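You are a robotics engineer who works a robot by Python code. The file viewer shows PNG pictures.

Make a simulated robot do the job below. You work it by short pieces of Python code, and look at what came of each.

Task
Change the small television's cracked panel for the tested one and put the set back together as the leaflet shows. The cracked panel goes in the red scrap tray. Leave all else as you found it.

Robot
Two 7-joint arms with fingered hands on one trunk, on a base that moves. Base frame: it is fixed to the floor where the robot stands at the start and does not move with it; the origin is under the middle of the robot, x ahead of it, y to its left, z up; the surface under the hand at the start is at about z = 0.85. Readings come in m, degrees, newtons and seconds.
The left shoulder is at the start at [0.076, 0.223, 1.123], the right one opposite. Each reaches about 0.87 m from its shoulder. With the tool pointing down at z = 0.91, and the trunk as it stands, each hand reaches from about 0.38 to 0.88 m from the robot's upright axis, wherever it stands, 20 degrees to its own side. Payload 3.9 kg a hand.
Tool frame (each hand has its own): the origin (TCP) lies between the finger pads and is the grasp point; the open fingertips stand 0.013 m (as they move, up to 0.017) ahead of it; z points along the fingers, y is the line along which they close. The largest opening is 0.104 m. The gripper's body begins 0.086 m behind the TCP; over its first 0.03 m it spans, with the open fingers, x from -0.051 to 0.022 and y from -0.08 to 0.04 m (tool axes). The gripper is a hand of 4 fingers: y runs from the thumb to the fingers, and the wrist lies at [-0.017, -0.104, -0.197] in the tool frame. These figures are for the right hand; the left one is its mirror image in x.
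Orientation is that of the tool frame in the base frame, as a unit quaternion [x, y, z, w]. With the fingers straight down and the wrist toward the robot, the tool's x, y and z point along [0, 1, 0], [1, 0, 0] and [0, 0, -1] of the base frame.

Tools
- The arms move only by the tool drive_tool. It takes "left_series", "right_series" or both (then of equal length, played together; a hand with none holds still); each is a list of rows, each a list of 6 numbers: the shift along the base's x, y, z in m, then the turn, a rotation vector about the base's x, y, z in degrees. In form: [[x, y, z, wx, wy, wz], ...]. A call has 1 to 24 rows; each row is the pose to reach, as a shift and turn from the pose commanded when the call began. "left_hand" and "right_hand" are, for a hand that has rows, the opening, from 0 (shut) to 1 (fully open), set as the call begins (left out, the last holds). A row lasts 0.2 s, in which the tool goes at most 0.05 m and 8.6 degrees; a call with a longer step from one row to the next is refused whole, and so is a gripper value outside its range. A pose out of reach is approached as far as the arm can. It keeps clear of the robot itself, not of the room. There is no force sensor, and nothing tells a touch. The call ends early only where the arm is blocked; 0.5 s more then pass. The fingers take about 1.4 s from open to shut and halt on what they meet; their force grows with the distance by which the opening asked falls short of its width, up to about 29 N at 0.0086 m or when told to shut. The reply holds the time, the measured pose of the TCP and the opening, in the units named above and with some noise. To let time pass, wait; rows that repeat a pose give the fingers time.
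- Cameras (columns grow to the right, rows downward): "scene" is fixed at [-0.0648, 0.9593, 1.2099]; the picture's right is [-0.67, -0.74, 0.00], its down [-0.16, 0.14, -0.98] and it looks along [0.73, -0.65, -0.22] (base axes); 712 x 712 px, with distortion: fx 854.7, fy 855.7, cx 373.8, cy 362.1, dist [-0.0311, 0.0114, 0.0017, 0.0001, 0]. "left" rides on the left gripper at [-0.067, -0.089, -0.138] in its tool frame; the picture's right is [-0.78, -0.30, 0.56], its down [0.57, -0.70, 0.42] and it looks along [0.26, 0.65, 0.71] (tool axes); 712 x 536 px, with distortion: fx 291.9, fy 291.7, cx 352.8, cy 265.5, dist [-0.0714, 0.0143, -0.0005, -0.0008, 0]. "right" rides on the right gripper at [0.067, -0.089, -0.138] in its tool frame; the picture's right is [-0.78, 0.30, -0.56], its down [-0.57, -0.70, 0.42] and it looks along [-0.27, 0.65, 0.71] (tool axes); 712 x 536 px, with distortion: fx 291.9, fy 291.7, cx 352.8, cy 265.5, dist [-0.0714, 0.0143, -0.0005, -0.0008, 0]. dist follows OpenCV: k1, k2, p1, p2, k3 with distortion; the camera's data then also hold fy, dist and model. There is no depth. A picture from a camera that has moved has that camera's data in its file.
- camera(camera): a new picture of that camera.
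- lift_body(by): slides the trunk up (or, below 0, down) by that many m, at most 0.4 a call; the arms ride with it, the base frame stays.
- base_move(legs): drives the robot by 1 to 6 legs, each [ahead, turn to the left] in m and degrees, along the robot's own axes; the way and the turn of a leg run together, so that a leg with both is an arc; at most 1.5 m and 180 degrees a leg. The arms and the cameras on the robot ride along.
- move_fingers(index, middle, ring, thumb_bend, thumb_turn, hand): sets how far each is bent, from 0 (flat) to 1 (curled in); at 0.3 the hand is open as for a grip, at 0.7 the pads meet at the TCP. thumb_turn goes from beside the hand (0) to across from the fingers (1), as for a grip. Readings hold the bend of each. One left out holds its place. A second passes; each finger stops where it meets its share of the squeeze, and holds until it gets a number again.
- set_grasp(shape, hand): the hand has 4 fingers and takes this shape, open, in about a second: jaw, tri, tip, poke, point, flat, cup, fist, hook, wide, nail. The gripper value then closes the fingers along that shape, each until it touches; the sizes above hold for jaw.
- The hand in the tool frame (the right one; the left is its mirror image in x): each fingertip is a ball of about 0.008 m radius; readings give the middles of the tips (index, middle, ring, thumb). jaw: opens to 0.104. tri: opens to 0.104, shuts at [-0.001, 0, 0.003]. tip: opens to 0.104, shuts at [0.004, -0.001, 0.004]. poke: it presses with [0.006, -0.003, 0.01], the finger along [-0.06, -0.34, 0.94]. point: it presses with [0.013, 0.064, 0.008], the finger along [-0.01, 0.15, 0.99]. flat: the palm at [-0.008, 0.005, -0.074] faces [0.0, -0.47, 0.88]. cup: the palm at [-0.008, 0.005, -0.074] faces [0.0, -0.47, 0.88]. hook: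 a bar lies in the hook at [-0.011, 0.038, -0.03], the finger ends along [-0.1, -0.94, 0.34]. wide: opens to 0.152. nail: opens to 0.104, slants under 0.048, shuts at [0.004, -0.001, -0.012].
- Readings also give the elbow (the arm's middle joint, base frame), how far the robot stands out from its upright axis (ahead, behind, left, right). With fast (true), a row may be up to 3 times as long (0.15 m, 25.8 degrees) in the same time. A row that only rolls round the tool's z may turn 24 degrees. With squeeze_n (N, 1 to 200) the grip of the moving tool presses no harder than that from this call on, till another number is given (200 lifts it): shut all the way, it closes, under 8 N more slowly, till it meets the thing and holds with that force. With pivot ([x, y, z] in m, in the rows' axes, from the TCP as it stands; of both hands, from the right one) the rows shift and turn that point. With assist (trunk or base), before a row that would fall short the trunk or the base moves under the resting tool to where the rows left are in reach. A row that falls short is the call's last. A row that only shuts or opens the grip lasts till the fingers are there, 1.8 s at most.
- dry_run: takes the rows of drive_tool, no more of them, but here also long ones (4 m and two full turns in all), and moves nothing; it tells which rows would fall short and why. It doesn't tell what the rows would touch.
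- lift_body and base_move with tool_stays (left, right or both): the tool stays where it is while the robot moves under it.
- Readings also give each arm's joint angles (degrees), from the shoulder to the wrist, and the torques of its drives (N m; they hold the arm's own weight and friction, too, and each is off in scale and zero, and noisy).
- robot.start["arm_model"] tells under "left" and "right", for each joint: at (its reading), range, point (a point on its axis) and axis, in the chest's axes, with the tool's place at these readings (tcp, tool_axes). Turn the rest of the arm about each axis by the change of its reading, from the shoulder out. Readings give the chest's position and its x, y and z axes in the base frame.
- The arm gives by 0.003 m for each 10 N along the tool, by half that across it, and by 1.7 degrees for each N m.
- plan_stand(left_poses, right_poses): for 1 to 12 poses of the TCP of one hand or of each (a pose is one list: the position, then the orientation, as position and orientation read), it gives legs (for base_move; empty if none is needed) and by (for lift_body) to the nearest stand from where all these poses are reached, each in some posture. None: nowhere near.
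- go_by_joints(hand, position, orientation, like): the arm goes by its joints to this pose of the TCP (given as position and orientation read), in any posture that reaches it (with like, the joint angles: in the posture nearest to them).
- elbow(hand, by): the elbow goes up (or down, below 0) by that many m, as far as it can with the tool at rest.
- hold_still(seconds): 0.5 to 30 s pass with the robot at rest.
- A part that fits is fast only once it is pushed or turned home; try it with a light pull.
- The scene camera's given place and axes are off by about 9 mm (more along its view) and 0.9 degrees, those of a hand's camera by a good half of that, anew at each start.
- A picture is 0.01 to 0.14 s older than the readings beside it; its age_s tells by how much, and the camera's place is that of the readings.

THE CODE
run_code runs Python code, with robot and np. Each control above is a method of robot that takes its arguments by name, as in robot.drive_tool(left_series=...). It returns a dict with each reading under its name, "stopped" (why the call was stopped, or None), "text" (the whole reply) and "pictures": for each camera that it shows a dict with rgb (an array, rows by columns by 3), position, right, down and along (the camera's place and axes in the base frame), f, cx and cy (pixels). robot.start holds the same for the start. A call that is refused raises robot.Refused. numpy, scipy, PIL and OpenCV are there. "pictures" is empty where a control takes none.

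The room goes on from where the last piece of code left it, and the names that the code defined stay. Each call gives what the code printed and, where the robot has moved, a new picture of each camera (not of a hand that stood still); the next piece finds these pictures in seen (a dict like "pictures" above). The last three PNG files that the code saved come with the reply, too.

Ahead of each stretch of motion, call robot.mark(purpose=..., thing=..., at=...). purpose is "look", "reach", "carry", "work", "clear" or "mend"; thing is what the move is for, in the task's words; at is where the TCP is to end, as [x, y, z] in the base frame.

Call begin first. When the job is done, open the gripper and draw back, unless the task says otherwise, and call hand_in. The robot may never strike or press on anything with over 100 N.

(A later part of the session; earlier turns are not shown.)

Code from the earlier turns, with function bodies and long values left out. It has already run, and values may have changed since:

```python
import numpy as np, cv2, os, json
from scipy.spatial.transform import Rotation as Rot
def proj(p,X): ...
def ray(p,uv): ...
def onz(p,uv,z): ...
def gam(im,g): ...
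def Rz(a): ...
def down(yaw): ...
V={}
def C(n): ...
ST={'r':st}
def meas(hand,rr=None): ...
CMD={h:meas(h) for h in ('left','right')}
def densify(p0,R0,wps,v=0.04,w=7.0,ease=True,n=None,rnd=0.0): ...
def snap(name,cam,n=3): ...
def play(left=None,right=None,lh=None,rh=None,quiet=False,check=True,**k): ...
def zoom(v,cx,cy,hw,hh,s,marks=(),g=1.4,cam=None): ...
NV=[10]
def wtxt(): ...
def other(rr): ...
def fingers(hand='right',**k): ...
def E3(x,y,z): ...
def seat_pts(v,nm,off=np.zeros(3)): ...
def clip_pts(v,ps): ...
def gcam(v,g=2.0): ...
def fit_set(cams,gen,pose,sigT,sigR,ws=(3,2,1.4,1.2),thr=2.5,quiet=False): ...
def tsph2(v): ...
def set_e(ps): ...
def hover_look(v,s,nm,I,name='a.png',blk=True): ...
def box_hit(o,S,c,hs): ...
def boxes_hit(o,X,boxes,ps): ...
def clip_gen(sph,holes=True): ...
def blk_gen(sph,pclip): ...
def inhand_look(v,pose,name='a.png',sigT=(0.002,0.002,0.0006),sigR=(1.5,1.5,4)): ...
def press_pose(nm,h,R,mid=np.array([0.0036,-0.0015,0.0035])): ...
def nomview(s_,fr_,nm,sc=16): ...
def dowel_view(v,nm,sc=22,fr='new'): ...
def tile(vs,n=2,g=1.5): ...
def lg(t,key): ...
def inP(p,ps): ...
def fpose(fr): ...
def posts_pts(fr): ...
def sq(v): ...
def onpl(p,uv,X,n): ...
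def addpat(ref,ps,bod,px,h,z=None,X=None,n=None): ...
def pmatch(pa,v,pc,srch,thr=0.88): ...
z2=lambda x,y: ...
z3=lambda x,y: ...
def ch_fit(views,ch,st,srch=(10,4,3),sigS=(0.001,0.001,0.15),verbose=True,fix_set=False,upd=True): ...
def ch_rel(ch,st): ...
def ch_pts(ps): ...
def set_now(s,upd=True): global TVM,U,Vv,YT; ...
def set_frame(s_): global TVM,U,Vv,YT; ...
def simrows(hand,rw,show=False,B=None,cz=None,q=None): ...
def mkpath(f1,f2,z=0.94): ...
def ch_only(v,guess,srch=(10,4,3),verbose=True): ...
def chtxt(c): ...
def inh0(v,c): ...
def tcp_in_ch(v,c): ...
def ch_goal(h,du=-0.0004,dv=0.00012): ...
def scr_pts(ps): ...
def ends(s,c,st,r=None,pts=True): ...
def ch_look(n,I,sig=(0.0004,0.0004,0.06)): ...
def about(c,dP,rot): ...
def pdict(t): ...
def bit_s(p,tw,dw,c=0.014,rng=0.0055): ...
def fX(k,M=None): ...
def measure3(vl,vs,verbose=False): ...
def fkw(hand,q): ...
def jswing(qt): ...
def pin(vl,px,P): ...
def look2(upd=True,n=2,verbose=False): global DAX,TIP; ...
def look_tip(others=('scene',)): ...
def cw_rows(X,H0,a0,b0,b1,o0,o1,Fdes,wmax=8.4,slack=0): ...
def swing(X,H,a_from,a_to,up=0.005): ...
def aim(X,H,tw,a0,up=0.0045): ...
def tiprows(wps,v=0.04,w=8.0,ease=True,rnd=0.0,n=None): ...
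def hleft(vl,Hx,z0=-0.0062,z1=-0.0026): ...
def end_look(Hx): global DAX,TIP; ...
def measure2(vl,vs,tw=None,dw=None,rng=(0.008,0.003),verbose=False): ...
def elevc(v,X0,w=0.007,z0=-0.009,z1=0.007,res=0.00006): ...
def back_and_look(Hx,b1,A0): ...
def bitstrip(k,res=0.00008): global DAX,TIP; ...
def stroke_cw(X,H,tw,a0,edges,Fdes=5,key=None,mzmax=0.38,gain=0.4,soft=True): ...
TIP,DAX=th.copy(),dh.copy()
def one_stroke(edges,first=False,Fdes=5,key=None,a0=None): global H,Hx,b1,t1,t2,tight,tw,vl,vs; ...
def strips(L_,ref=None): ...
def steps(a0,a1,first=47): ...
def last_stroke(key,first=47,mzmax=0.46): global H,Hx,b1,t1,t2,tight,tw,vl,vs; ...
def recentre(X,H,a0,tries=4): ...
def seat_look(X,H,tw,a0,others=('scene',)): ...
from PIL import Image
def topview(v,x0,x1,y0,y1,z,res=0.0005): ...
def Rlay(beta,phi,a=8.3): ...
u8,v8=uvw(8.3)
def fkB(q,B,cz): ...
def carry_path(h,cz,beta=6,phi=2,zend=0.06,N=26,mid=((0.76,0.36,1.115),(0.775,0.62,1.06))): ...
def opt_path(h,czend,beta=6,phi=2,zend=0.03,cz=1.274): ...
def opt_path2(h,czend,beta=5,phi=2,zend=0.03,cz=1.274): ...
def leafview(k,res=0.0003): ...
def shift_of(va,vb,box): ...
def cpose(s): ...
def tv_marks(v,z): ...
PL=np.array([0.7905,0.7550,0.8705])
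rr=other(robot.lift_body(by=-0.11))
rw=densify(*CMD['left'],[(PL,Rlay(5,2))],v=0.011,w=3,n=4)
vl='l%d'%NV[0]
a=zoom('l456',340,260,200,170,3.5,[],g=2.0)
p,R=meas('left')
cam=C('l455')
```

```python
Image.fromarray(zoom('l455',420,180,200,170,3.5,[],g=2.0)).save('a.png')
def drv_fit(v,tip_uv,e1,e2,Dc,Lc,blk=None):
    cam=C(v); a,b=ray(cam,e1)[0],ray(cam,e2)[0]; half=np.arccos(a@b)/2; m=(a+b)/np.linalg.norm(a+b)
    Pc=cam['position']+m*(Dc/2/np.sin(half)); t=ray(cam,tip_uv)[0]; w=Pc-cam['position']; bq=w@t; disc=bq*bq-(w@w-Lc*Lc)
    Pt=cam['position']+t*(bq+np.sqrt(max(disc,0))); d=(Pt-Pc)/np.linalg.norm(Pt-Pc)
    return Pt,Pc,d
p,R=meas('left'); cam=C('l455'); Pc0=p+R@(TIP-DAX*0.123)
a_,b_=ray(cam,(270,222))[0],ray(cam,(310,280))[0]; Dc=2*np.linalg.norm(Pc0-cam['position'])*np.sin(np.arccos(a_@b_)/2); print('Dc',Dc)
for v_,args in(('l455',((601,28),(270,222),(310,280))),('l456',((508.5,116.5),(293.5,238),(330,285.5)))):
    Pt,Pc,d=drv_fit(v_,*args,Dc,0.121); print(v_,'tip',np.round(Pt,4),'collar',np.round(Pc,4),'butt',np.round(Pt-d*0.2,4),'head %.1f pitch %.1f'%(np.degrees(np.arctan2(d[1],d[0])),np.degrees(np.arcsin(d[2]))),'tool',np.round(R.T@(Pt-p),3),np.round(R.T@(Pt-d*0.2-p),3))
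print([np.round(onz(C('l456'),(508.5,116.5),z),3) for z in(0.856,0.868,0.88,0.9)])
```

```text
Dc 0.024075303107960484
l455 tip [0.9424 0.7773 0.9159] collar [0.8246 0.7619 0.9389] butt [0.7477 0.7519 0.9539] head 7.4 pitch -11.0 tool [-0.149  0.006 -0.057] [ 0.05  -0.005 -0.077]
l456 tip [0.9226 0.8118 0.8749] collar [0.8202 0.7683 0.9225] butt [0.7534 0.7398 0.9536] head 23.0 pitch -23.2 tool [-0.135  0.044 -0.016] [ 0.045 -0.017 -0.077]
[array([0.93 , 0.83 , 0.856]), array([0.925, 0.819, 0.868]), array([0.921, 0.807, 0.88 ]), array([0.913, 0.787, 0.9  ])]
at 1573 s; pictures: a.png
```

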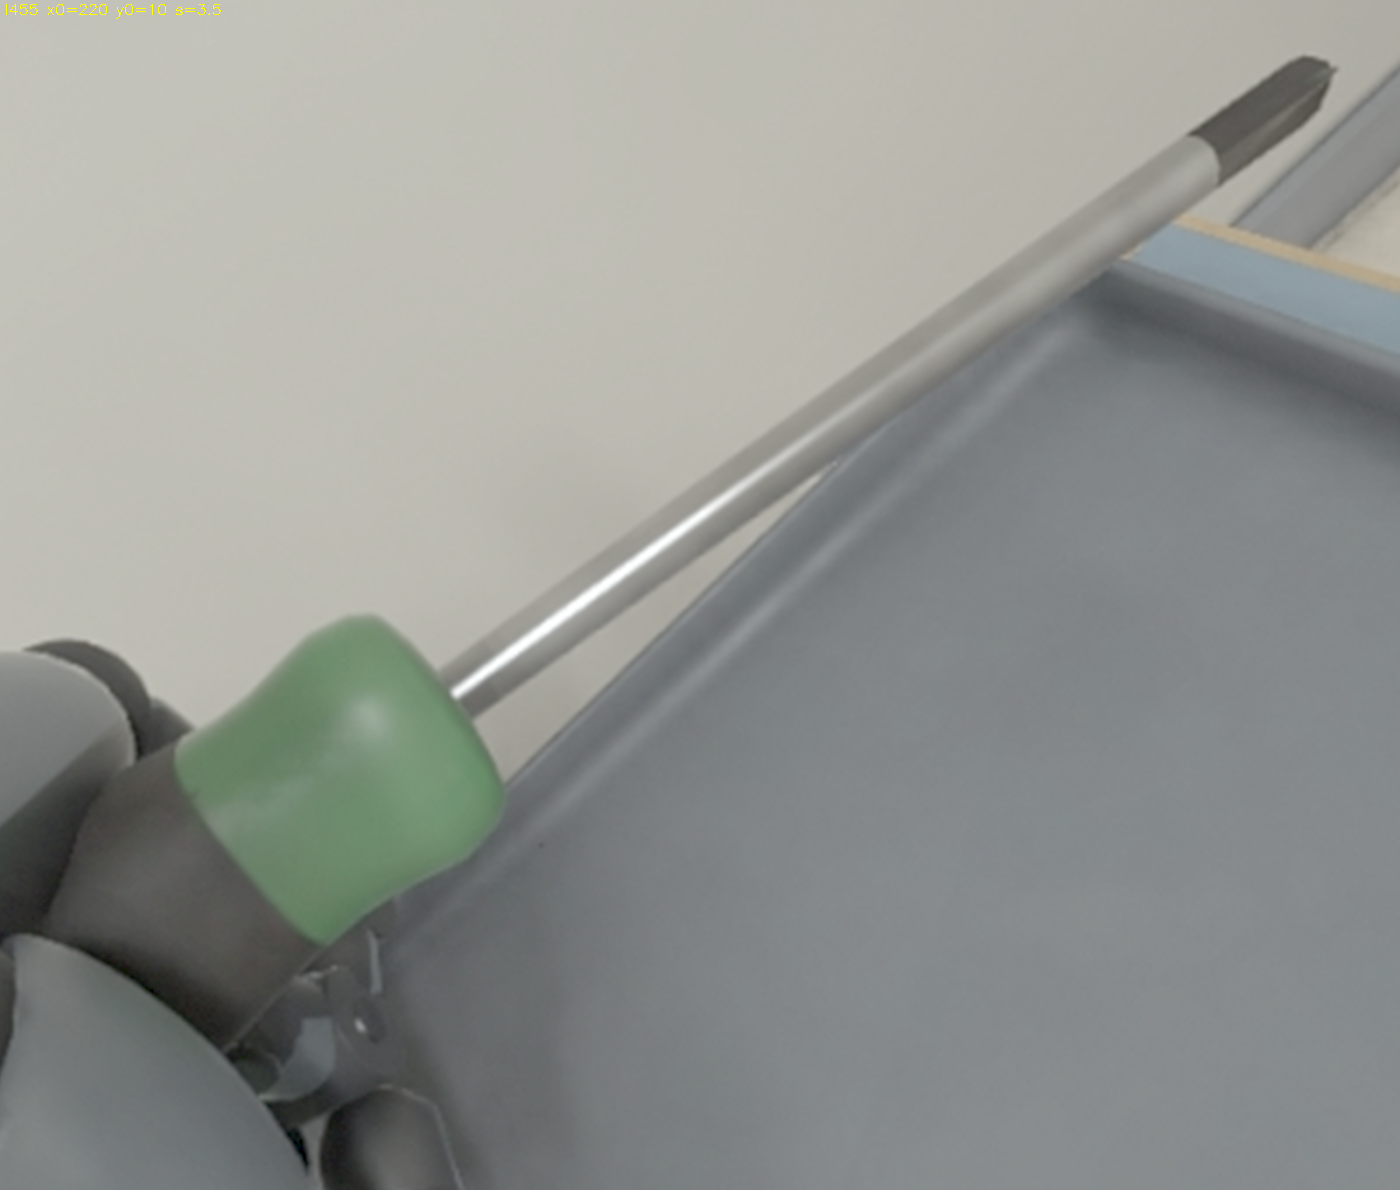

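```python
Pt,Pc,d=drv_fit('l456',(508.5,116.5),(293.5,238),(330,285.5),Dc,0.121)
p,R=meas('left'); tt=R.T@(Pt-p)
pc,Rc=CMD['left']; Rn=Rot.from_rotvec(np.radians(6)*v8).as_matrix()@Rz(-12)@Rc; pn=pc+0.003*u8-0.0015*v8+[0,0,-0.001]
print('tip to',np.round(p+(pn-pc)+Rn@tt,4),'butt',np.round(p+(pn-pc)+Rn@R.T@(Pt-0.2*d-p),4))
rw=densify(pc,Rc,[(pn,Rn)],n=5)
print(simrows('left',rw)); play(rw)
print(ST['r']['left_bend'],ST['r']['left_fingertips'])
NV[0]+=1; vl='l%d'%NV[0]; snap(vl,'left',3); print(vl); Image.fromarray(zoom(vl,340,260,200,170,3.5,[],g=2.0)).save('a.png')
```

```text
tip to [0.9337 0.7821 0.8591] butt [0.7623 0.748  0.9564]
(np.float64(0.0), 41, 3, [62, 73, -90, 45, 78, -73, 86])
left p [0.7948 0.7565 0.8694] err mm [ 1.1  2.6 -0.1] deg [-0.19 -0.07  0.01] w 0.0202 q [64.5, 73.5, -95.4, 44.9, 80.8, -71.5, 86.0] tq [14.28, 10.21, 3.86, -4.94, -1.48, 0.02, 0.12]
t 1574.7 stopped None chest [0.118, 0.1734, 1.1631]
[0.88, 0.88, 0.89, 0.51, 0.99] [[-0.0079, -0.0109, -0.0346], [0.0113, -0.0149, -0.0348], [0.0291, -0.0157, -0.0393], [-0.0041, -0.0159, 0.0005]]
l457
at 1576 s; pictures: scene, left, a.png
```

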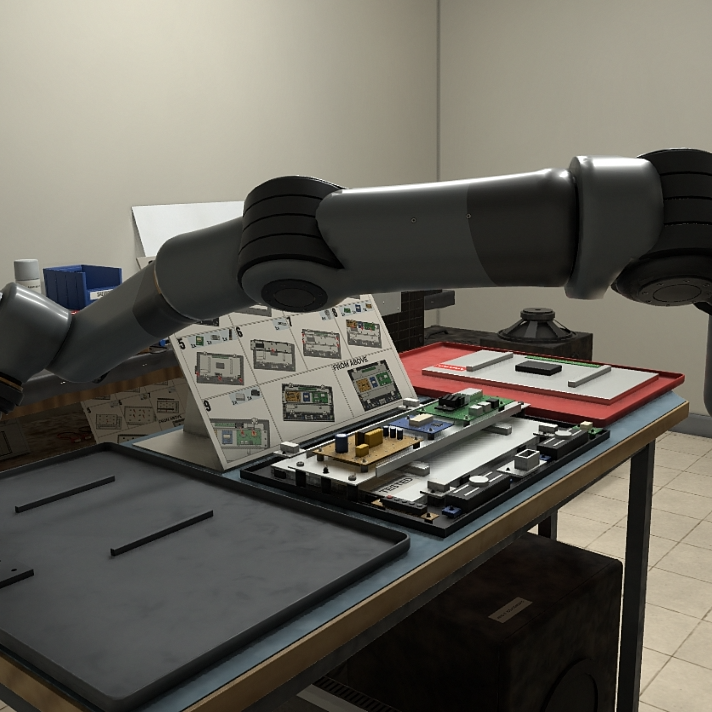

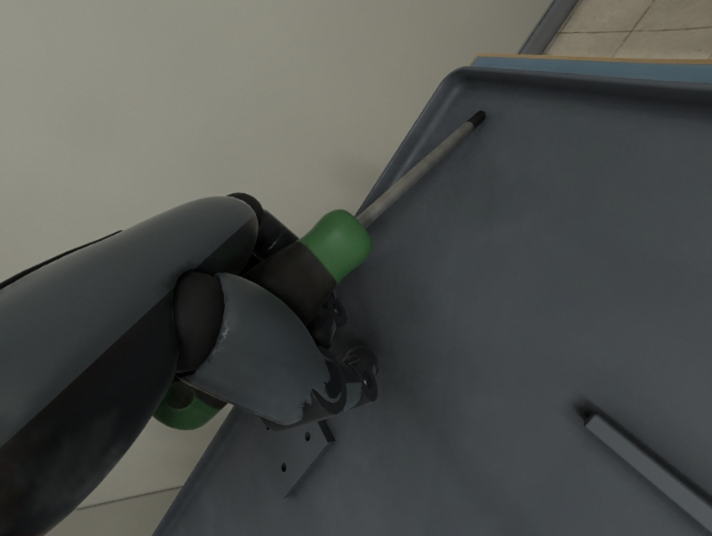

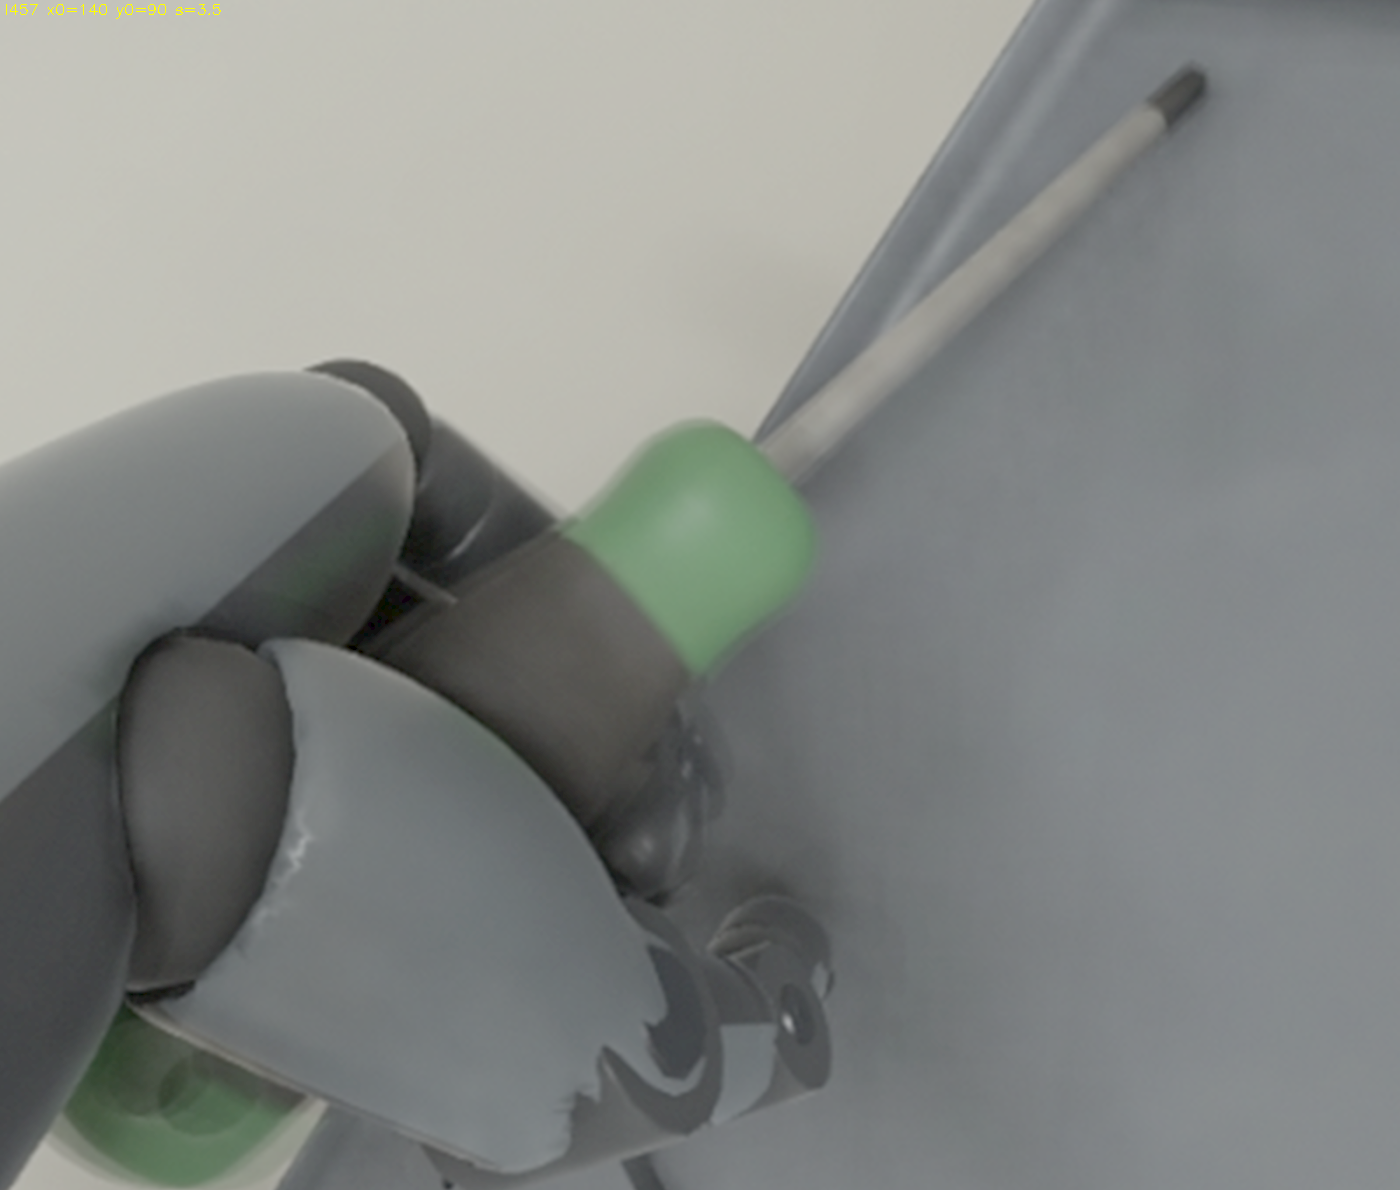

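```python
NV[0]+=1; vl='l%d'%NV[0]; snap(vl,'left',1); print(vl); Image.fromarray(zoom(vl,340,270,200,180,3.5,[],g=2.0)).save('a.png')
Pt,Pc,d=drv_fit('l457',(484,112),(300.5,241),(339,282),Dc,0.121); p,R=meas('left')
print('tip',np.round(Pt,4),'collar',np.round(Pc,4),'butt',np.round(Pt-d*0.2,4),'head %.1f pitch %.1f'%(np.degrees(np.arctan2(d[1],d[0])),np.degrees(np.arcsin(d[2]))),'tool',np.round(R.T@(Pt-p),3),np.round(R.T@(Pt-d*0.2-p),3))
print(np.round(onz(C('l457'),(484,112),0.855),4))
```

```text
l458
tip [0.9334 0.7989 0.8573] collar [0.8302 0.7658 0.911 ] butt [0.7628 0.7441 0.946 ] head 17.8 pitch -26.4 tool [-0.132  0.06  -0.017] [ 0.044 -0.021 -0.068]
[0.9344 0.801  0.855 ]
at 1576 s; pictures: a.png
```

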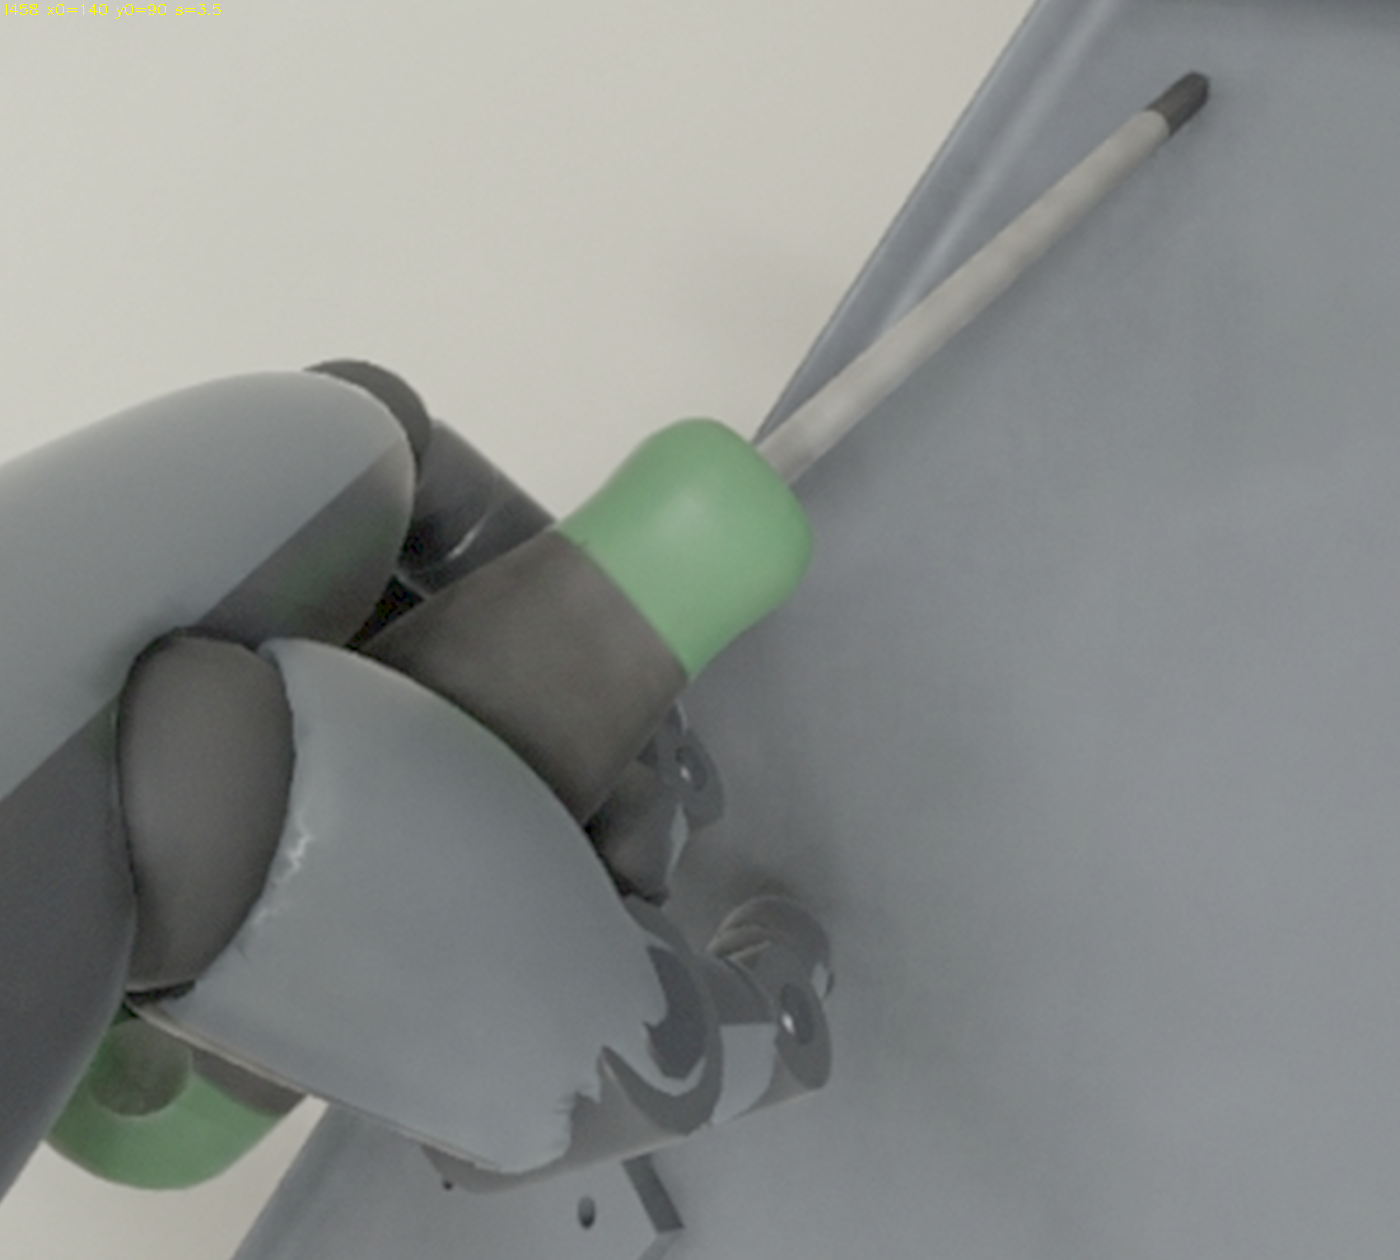

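```python
fingers('left',index=0.78,middle=0.78,ring=0.78,thumb_bend=0.54)
NV[0]+=1; vl='l%d'%NV[0]; snap(vl,'left',1); print(vl,meas('left')[0]); Image.fromarray(zoom(vl,340,270,200,180,3.5,[],g=2.0)).save('a.png')
```

```text
1577.0 [0.84, 0.78, 0.79, 0.48, 1.0] [[-0.007, -0.0159, -0.0234], [0.0114, -0.0072, -0.0105], [0.0297, -0.0096, -0.0161], [-0.0009, -0.0291, 0.0029]] 0.014
l459 [0.7938 0.7568 0.8712]
at 1577 s; pictures: scene, left, a.png
```

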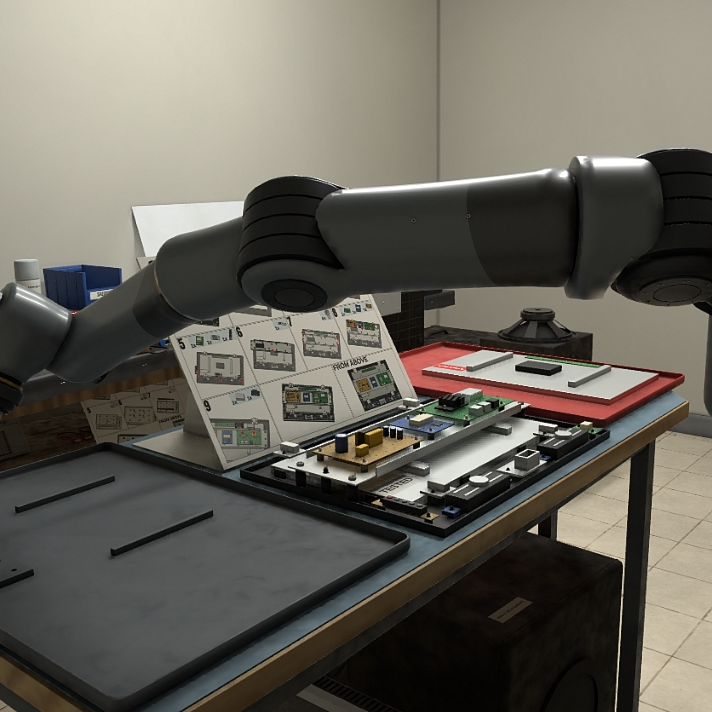

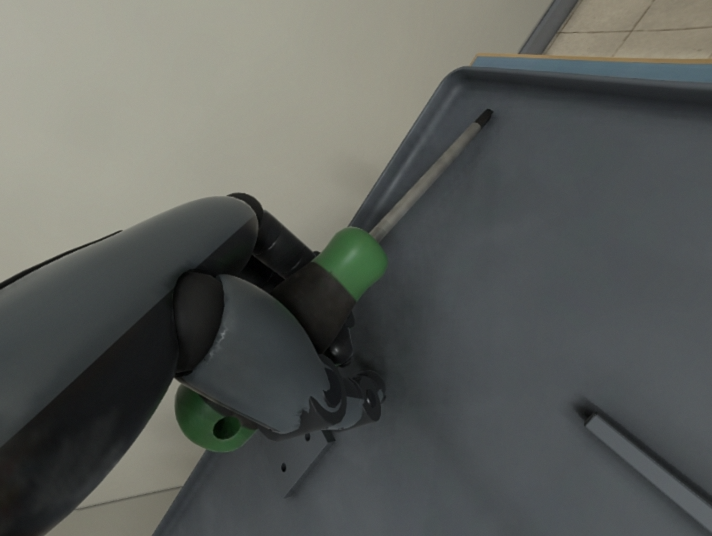

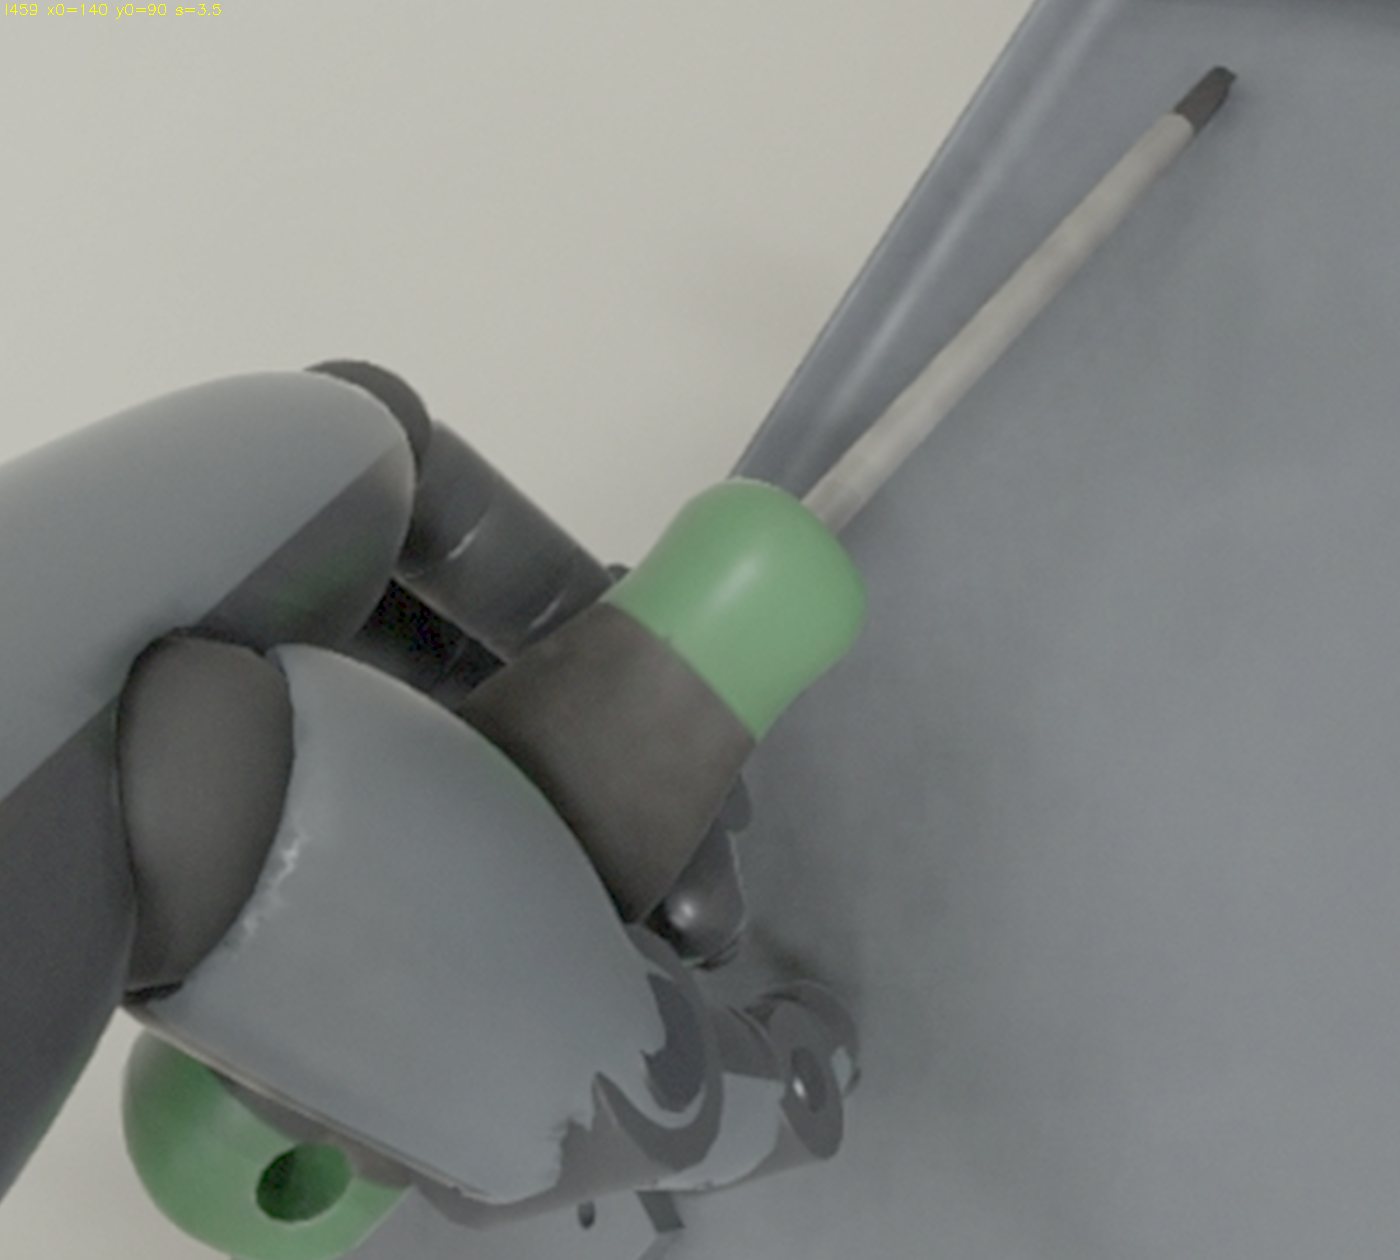

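```python
def pr_fit(v,t,e1,e2):
    Pt,Pc,d=drv_fit(v,t,e1,e2,Dc,0.121); p,R=V[v]['tcp']
    print('tip',np.round(Pt,4),'collar',np.round(Pc,4),'butt',np.round(Pt-d*0.2,4),'head %.1f pitch %.1f'%(np.degrees(np.arctan2(d[1],d[0])),np.degrees(np.arcsin(d[2]))),'tool',np.round(R.T@(Pt-p),3),np.round(R.T@(Pt-d*0.2-p),3))
    print(np.round(onz(C(v),t,0.856),4)); return Pt,d
pr_fit('l459',(491.5,110.5),(313,261.5),(356.5,301.5))
rr=robot.camera(camera='left'); print({k:v for k,v in rr.items() if k not in('pictures','text')}); print(wtxt())
p,R=meas('left'); print([np.round(p+R@np.array(f),4) for f in ST['r']['left_fingertips']])
Image.fromarray(gam(rr['pictures']['left']['rgb'],2.0)).save('a.png')
```

```text
tip [0.9342 0.7927 0.8603] collar [0.8304 0.7536 0.9086] butt [0.7626 0.7281 0.9402] head 20.6 pitch -23.5 tool [-0.134  0.054 -0.017] [ 0.039 -0.037 -0.061]
[0.9361 0.7965 0.856 ]
{'stopped': None, 'taken': ''}
F [ 0.4  0.4 -0.7] Mz -0.06
[array([0.8031, 0.741 , 0.8939]), array([0.7838, 0.7516, 0.8841]), array([0.7667, 0.7519, 0.8931]), array([0.7905, 0.7278, 0.87  ])]
at 1577 s; pictures: a.png
```

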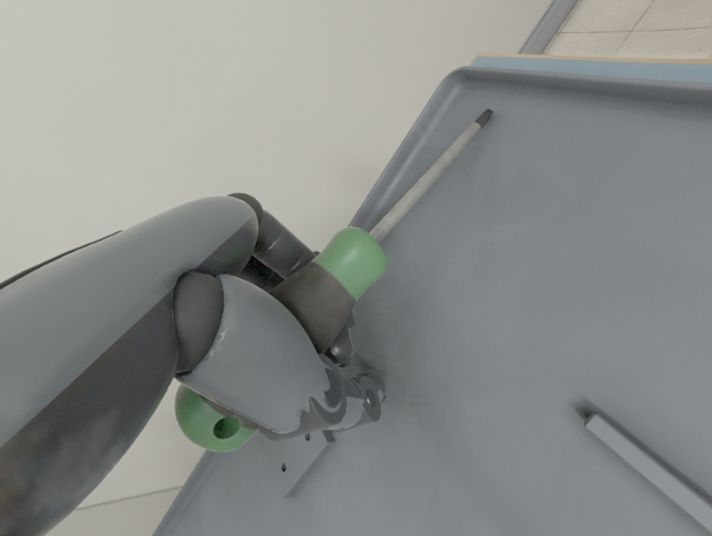

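```python
fingers('left',index=0.68,middle=0.68,ring=0.68,thumb_bend=0.56)
NV[0]+=1; vl='l%d'%NV[0]; snap(vl,'left',1); print(vl,meas('left')[0]); Image.fromarray(zoom(vl,360,280,200,190,3.5,[],g=2.0)).save('a.png')
```

```text
1578.3 [0.75, 0.68, 0.68, 0.6, 1.0] [[-0.0063, -0.0037, -0.0045], [0.0106, 0.0092, 0.0043], [0.0302, 0.0107, 0.0], [-0.0016, -0.0302, 0.0043]] 0.0121
l460 [0.7938 0.7568 0.8712]
at 1578 s; pictures: scene, a.png
```

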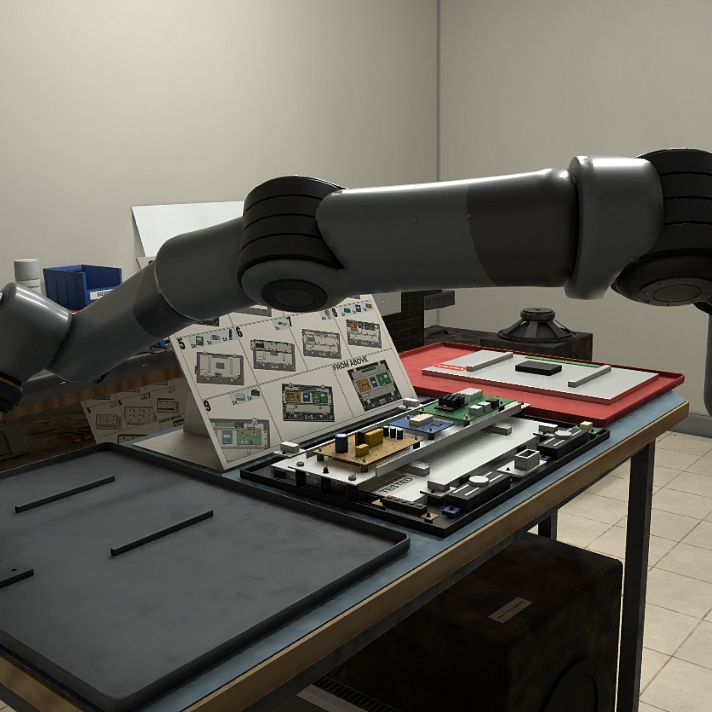

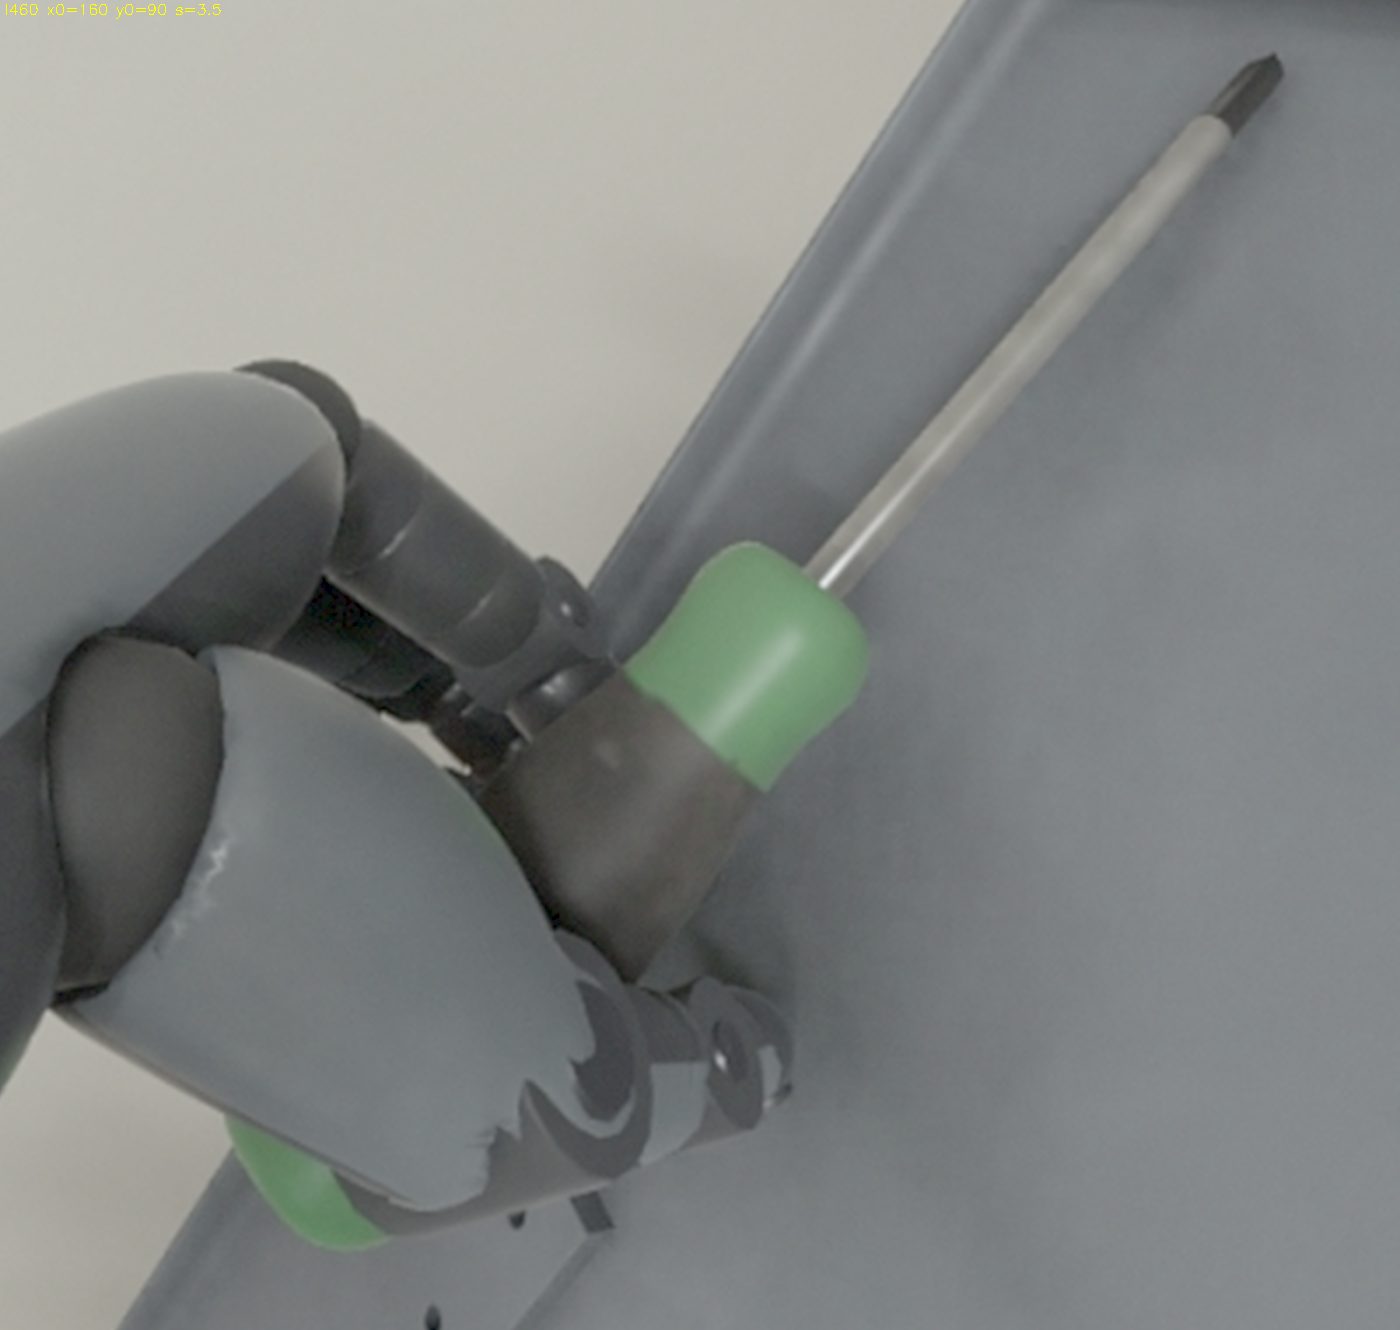

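```python
Pt,d=pr_fit('l460',(524.5,106),(338.5,280.5),(379,316.5))
cam=C('l460'); print('collar on z',[np.round(onz(cam,(358.7,298.5),z),4) for z in(0.885,0.89,0.895)])
Image.fromarray(np.hstack([tv_marks('l2',0.868),tv_marks('l460',0.858)])).save('a.png')
```

```text
tip [0.9413 0.7776 0.8614] collar [0.8272 0.7514 0.8921] butt [0.7528 0.7342 0.9122] head 13.0 pitch -14.7 tool [-0.143  0.04  -0.019] [ 0.044 -0.03  -0.032]
[0.944  0.7818 0.856 ]
collar on z [array([0.8236, 0.7567, 0.885 ]), array([0.8262, 0.7529, 0.89  ]), array([0.8287, 0.7491, 0.895 ])]
at 1578 s; pictures: a.png
```

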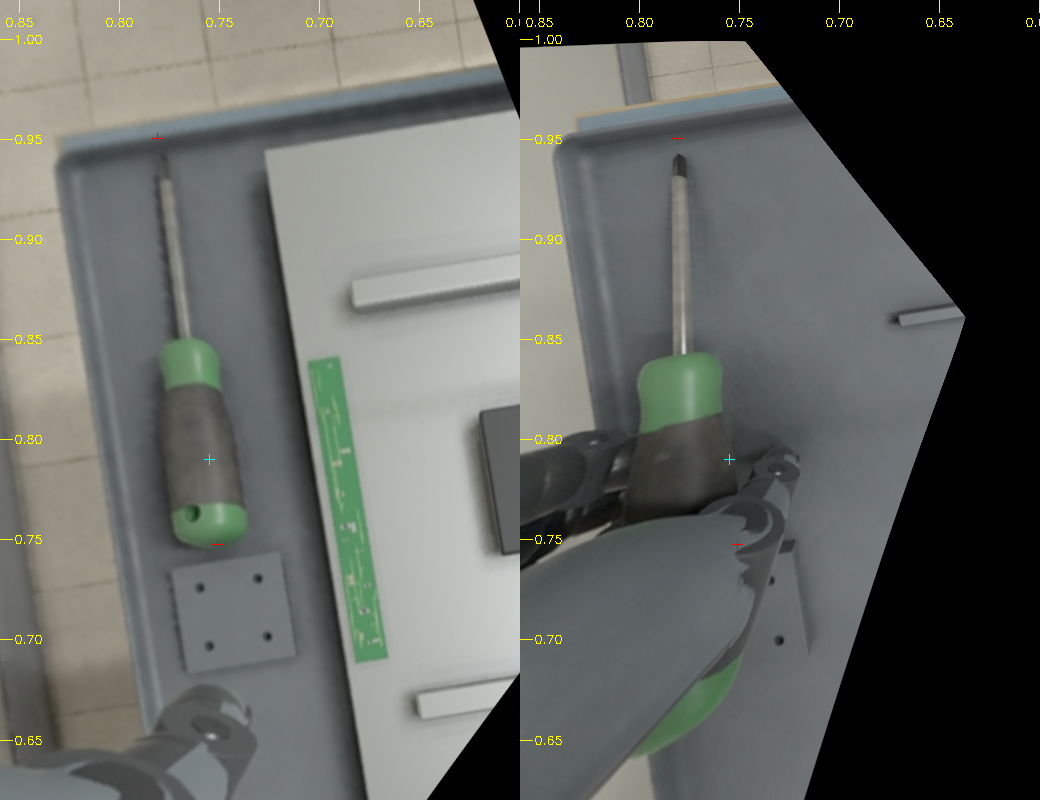

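```python
fingers('left',index=0.6,middle=0.6,ring=0.6)
NV[0]+=1; vl='l%d'%NV[0]; snap(vl,'left',1); print(vl,meas('left')[0]); Image.fromarray(zoom(vl,360,280,200,190,3.5,[],g=2.0)).save('a.png')
```

```text
1579.6 [0.57, 0.6, 0.6, 0.57, 1.0] [[-0.0087, 0.0251, 0.003], [0.0112, 0.0206, 0.0035], [0.0311, 0.021, -0.0005], [-0.0008, -0.0267, 0.0035]] 0.0377
l461 [0.7938 0.7566 0.8715]
at 1580 s; pictures: scene, left, a.png
```

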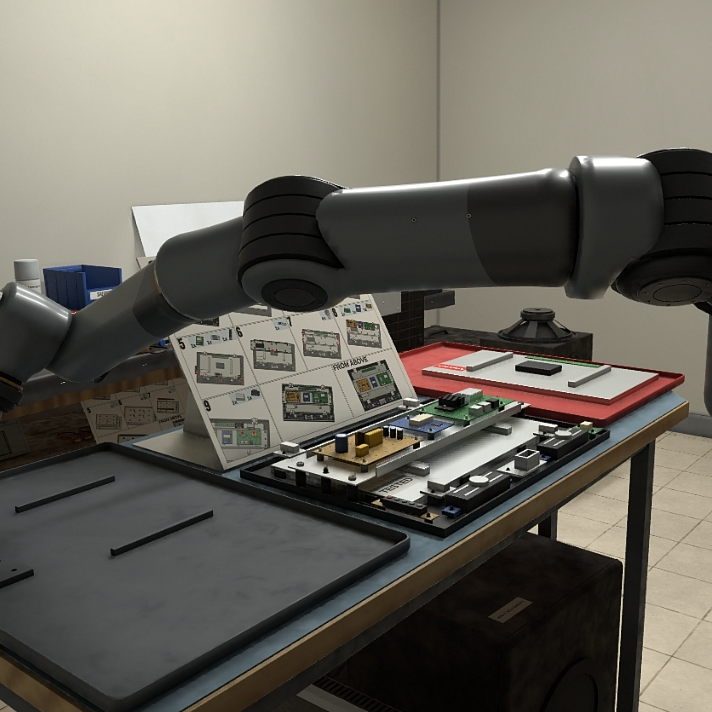

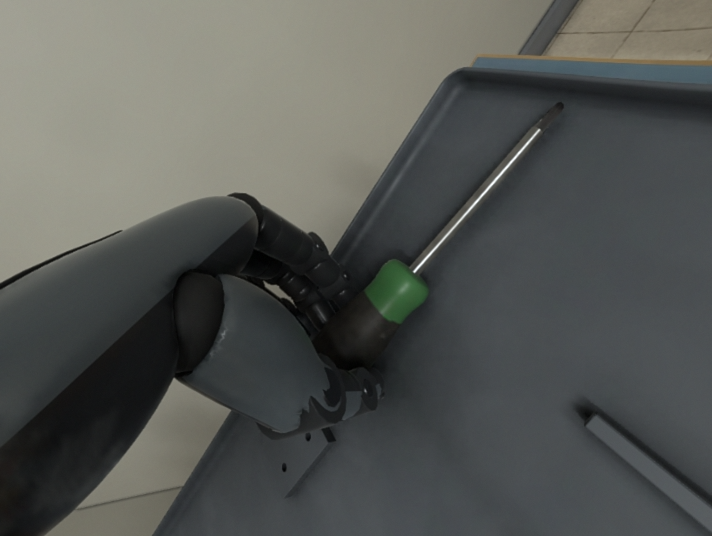

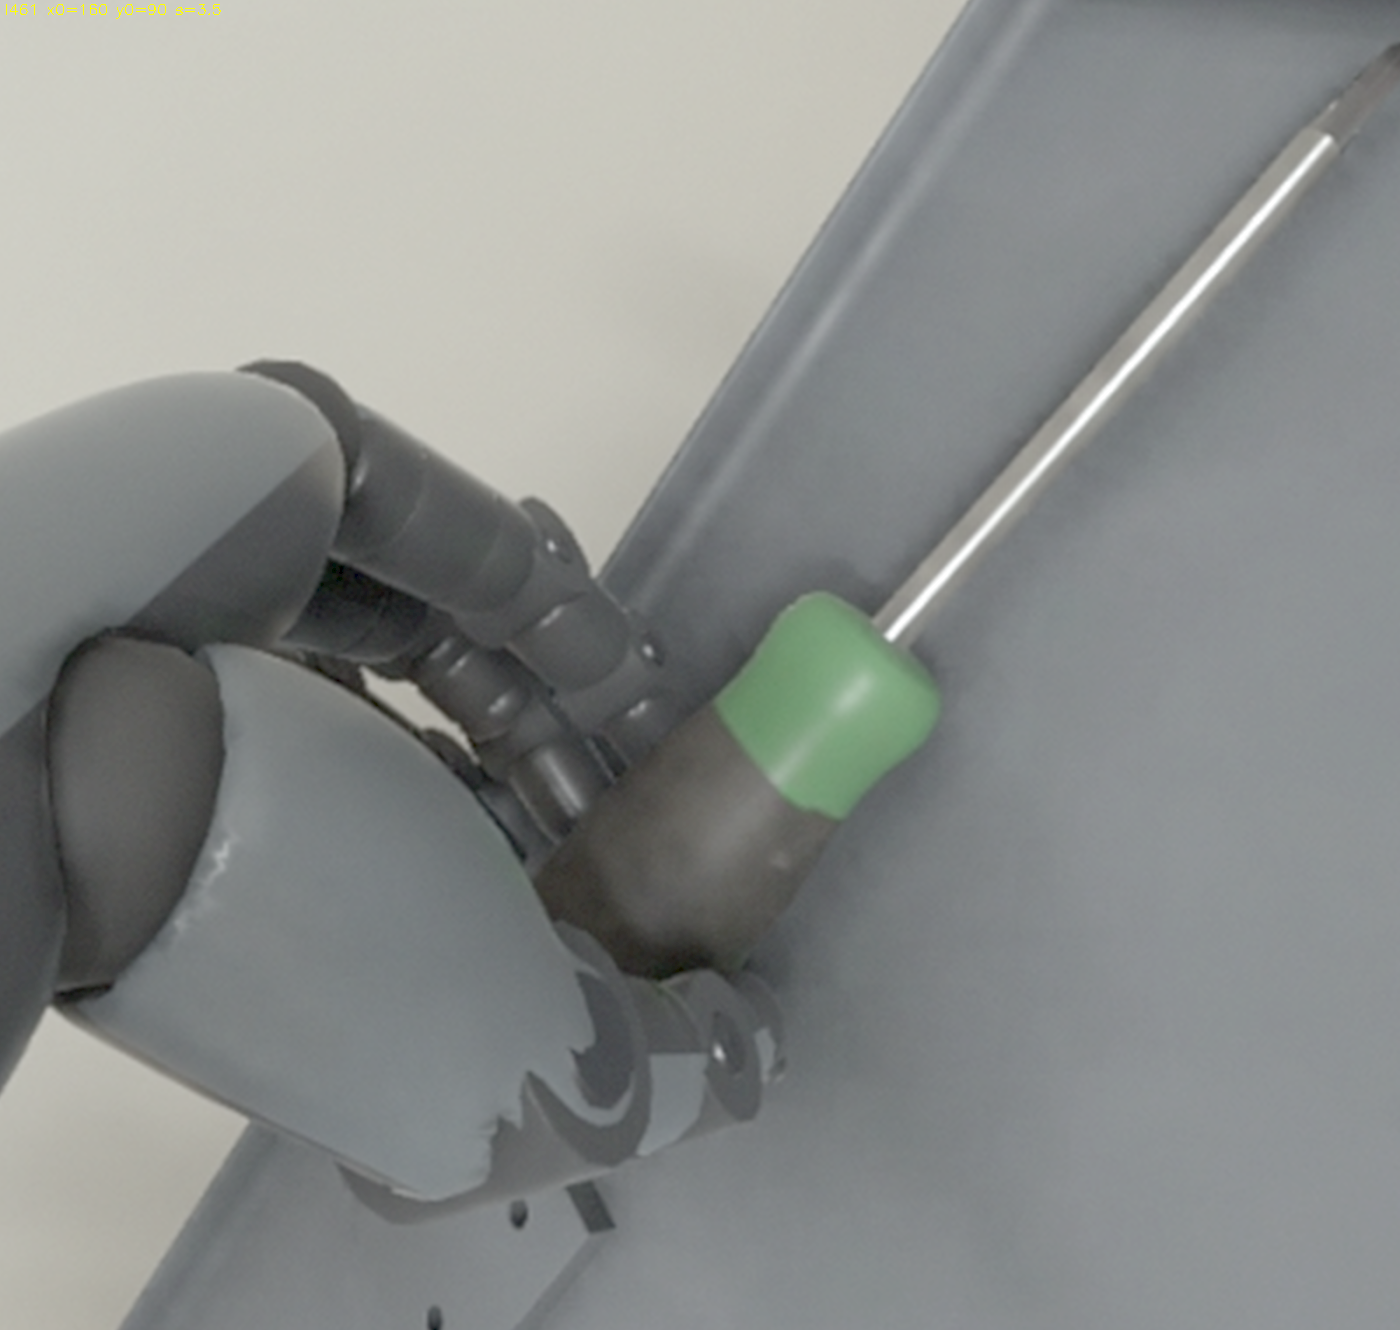

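```python
Pt,d=pr_fit('l461',(562,104),(364.5,291.5),(401,323.5))
Image.fromarray(np.hstack([tv_marks('l2',0.868),tv_marks('l461',0.868)])).save('a.png')
pc,Rc=CMD['left']; print(pc,np.round(Rc,2), np.round(Rot.from_matrix(Rc).as_quat(),3))
# where the hand may end: drawn back over the tray's near side, camera on the set
for P,a in(((0.60,0.60,1.06),60),((0.56,0.56,1.08),45),((0.55,0.52,1.1),30)):
    Re=down(a); rw=densify(pc,Rc,[(pc+[0,0,0.05],Rc,0.02),(np.array(P),Re)],v=0.04,w=7,rnd=1.0)
    cp=np.array(P)+Re@np.array([-0.067,-0.089,-0.138]); al_=Re@np.array([0.26,0.65,0.71])
    print(P,a,len(rw),simrows('left',rw),'cam',np.round(cp,2),'looks at',np.round(cp+al_*(0.87-cp[2])/al_[2],2))
```

```text
tip [0.9461 0.7606 0.8649] collar [0.8255 0.7524 0.8716] butt [0.7468 0.7471 0.876 ] head 3.9 pitch -3.2 tool [-0.149  0.023 -0.023] [ 0.045 -0.016  0.005]
[0.951  0.7665 0.856 ]
[0.79368511 0.75394878 0.8695    ] [[-0.97  0.12 -0.19]
 [ 0.13  0.99 -0.04]
 [ 0.19 -0.06 -0.98]] [ 0.065  0.993 -0.025 -0.096]
(0.6, 0.6, 1.06) 60 11 (np.float64(0.0), 3, 16, [73, 140, -79, 140, 72, -78, 99]) cam [0.61 0.49 1.2 ] looks at [0.66 0.81 0.87]
(0.56, 0.56, 1.08) 45 13 (np.float64(3.13), 2, 15, [73, 145, -70, 142, 87, -76, 80]) cam [0.54 0.45 1.22] looks at [0.68 0.77 0.87]
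(0.55, 0.52, 1.1) 30 14 (np.float64(4.32), 2, 15, [77, 145, -65, 142, 97, -75, 64]) cam [0.51 0.42 1.24] looks at [0.73 0.7  0.87]
at 1580 s; pictures: a.png
```

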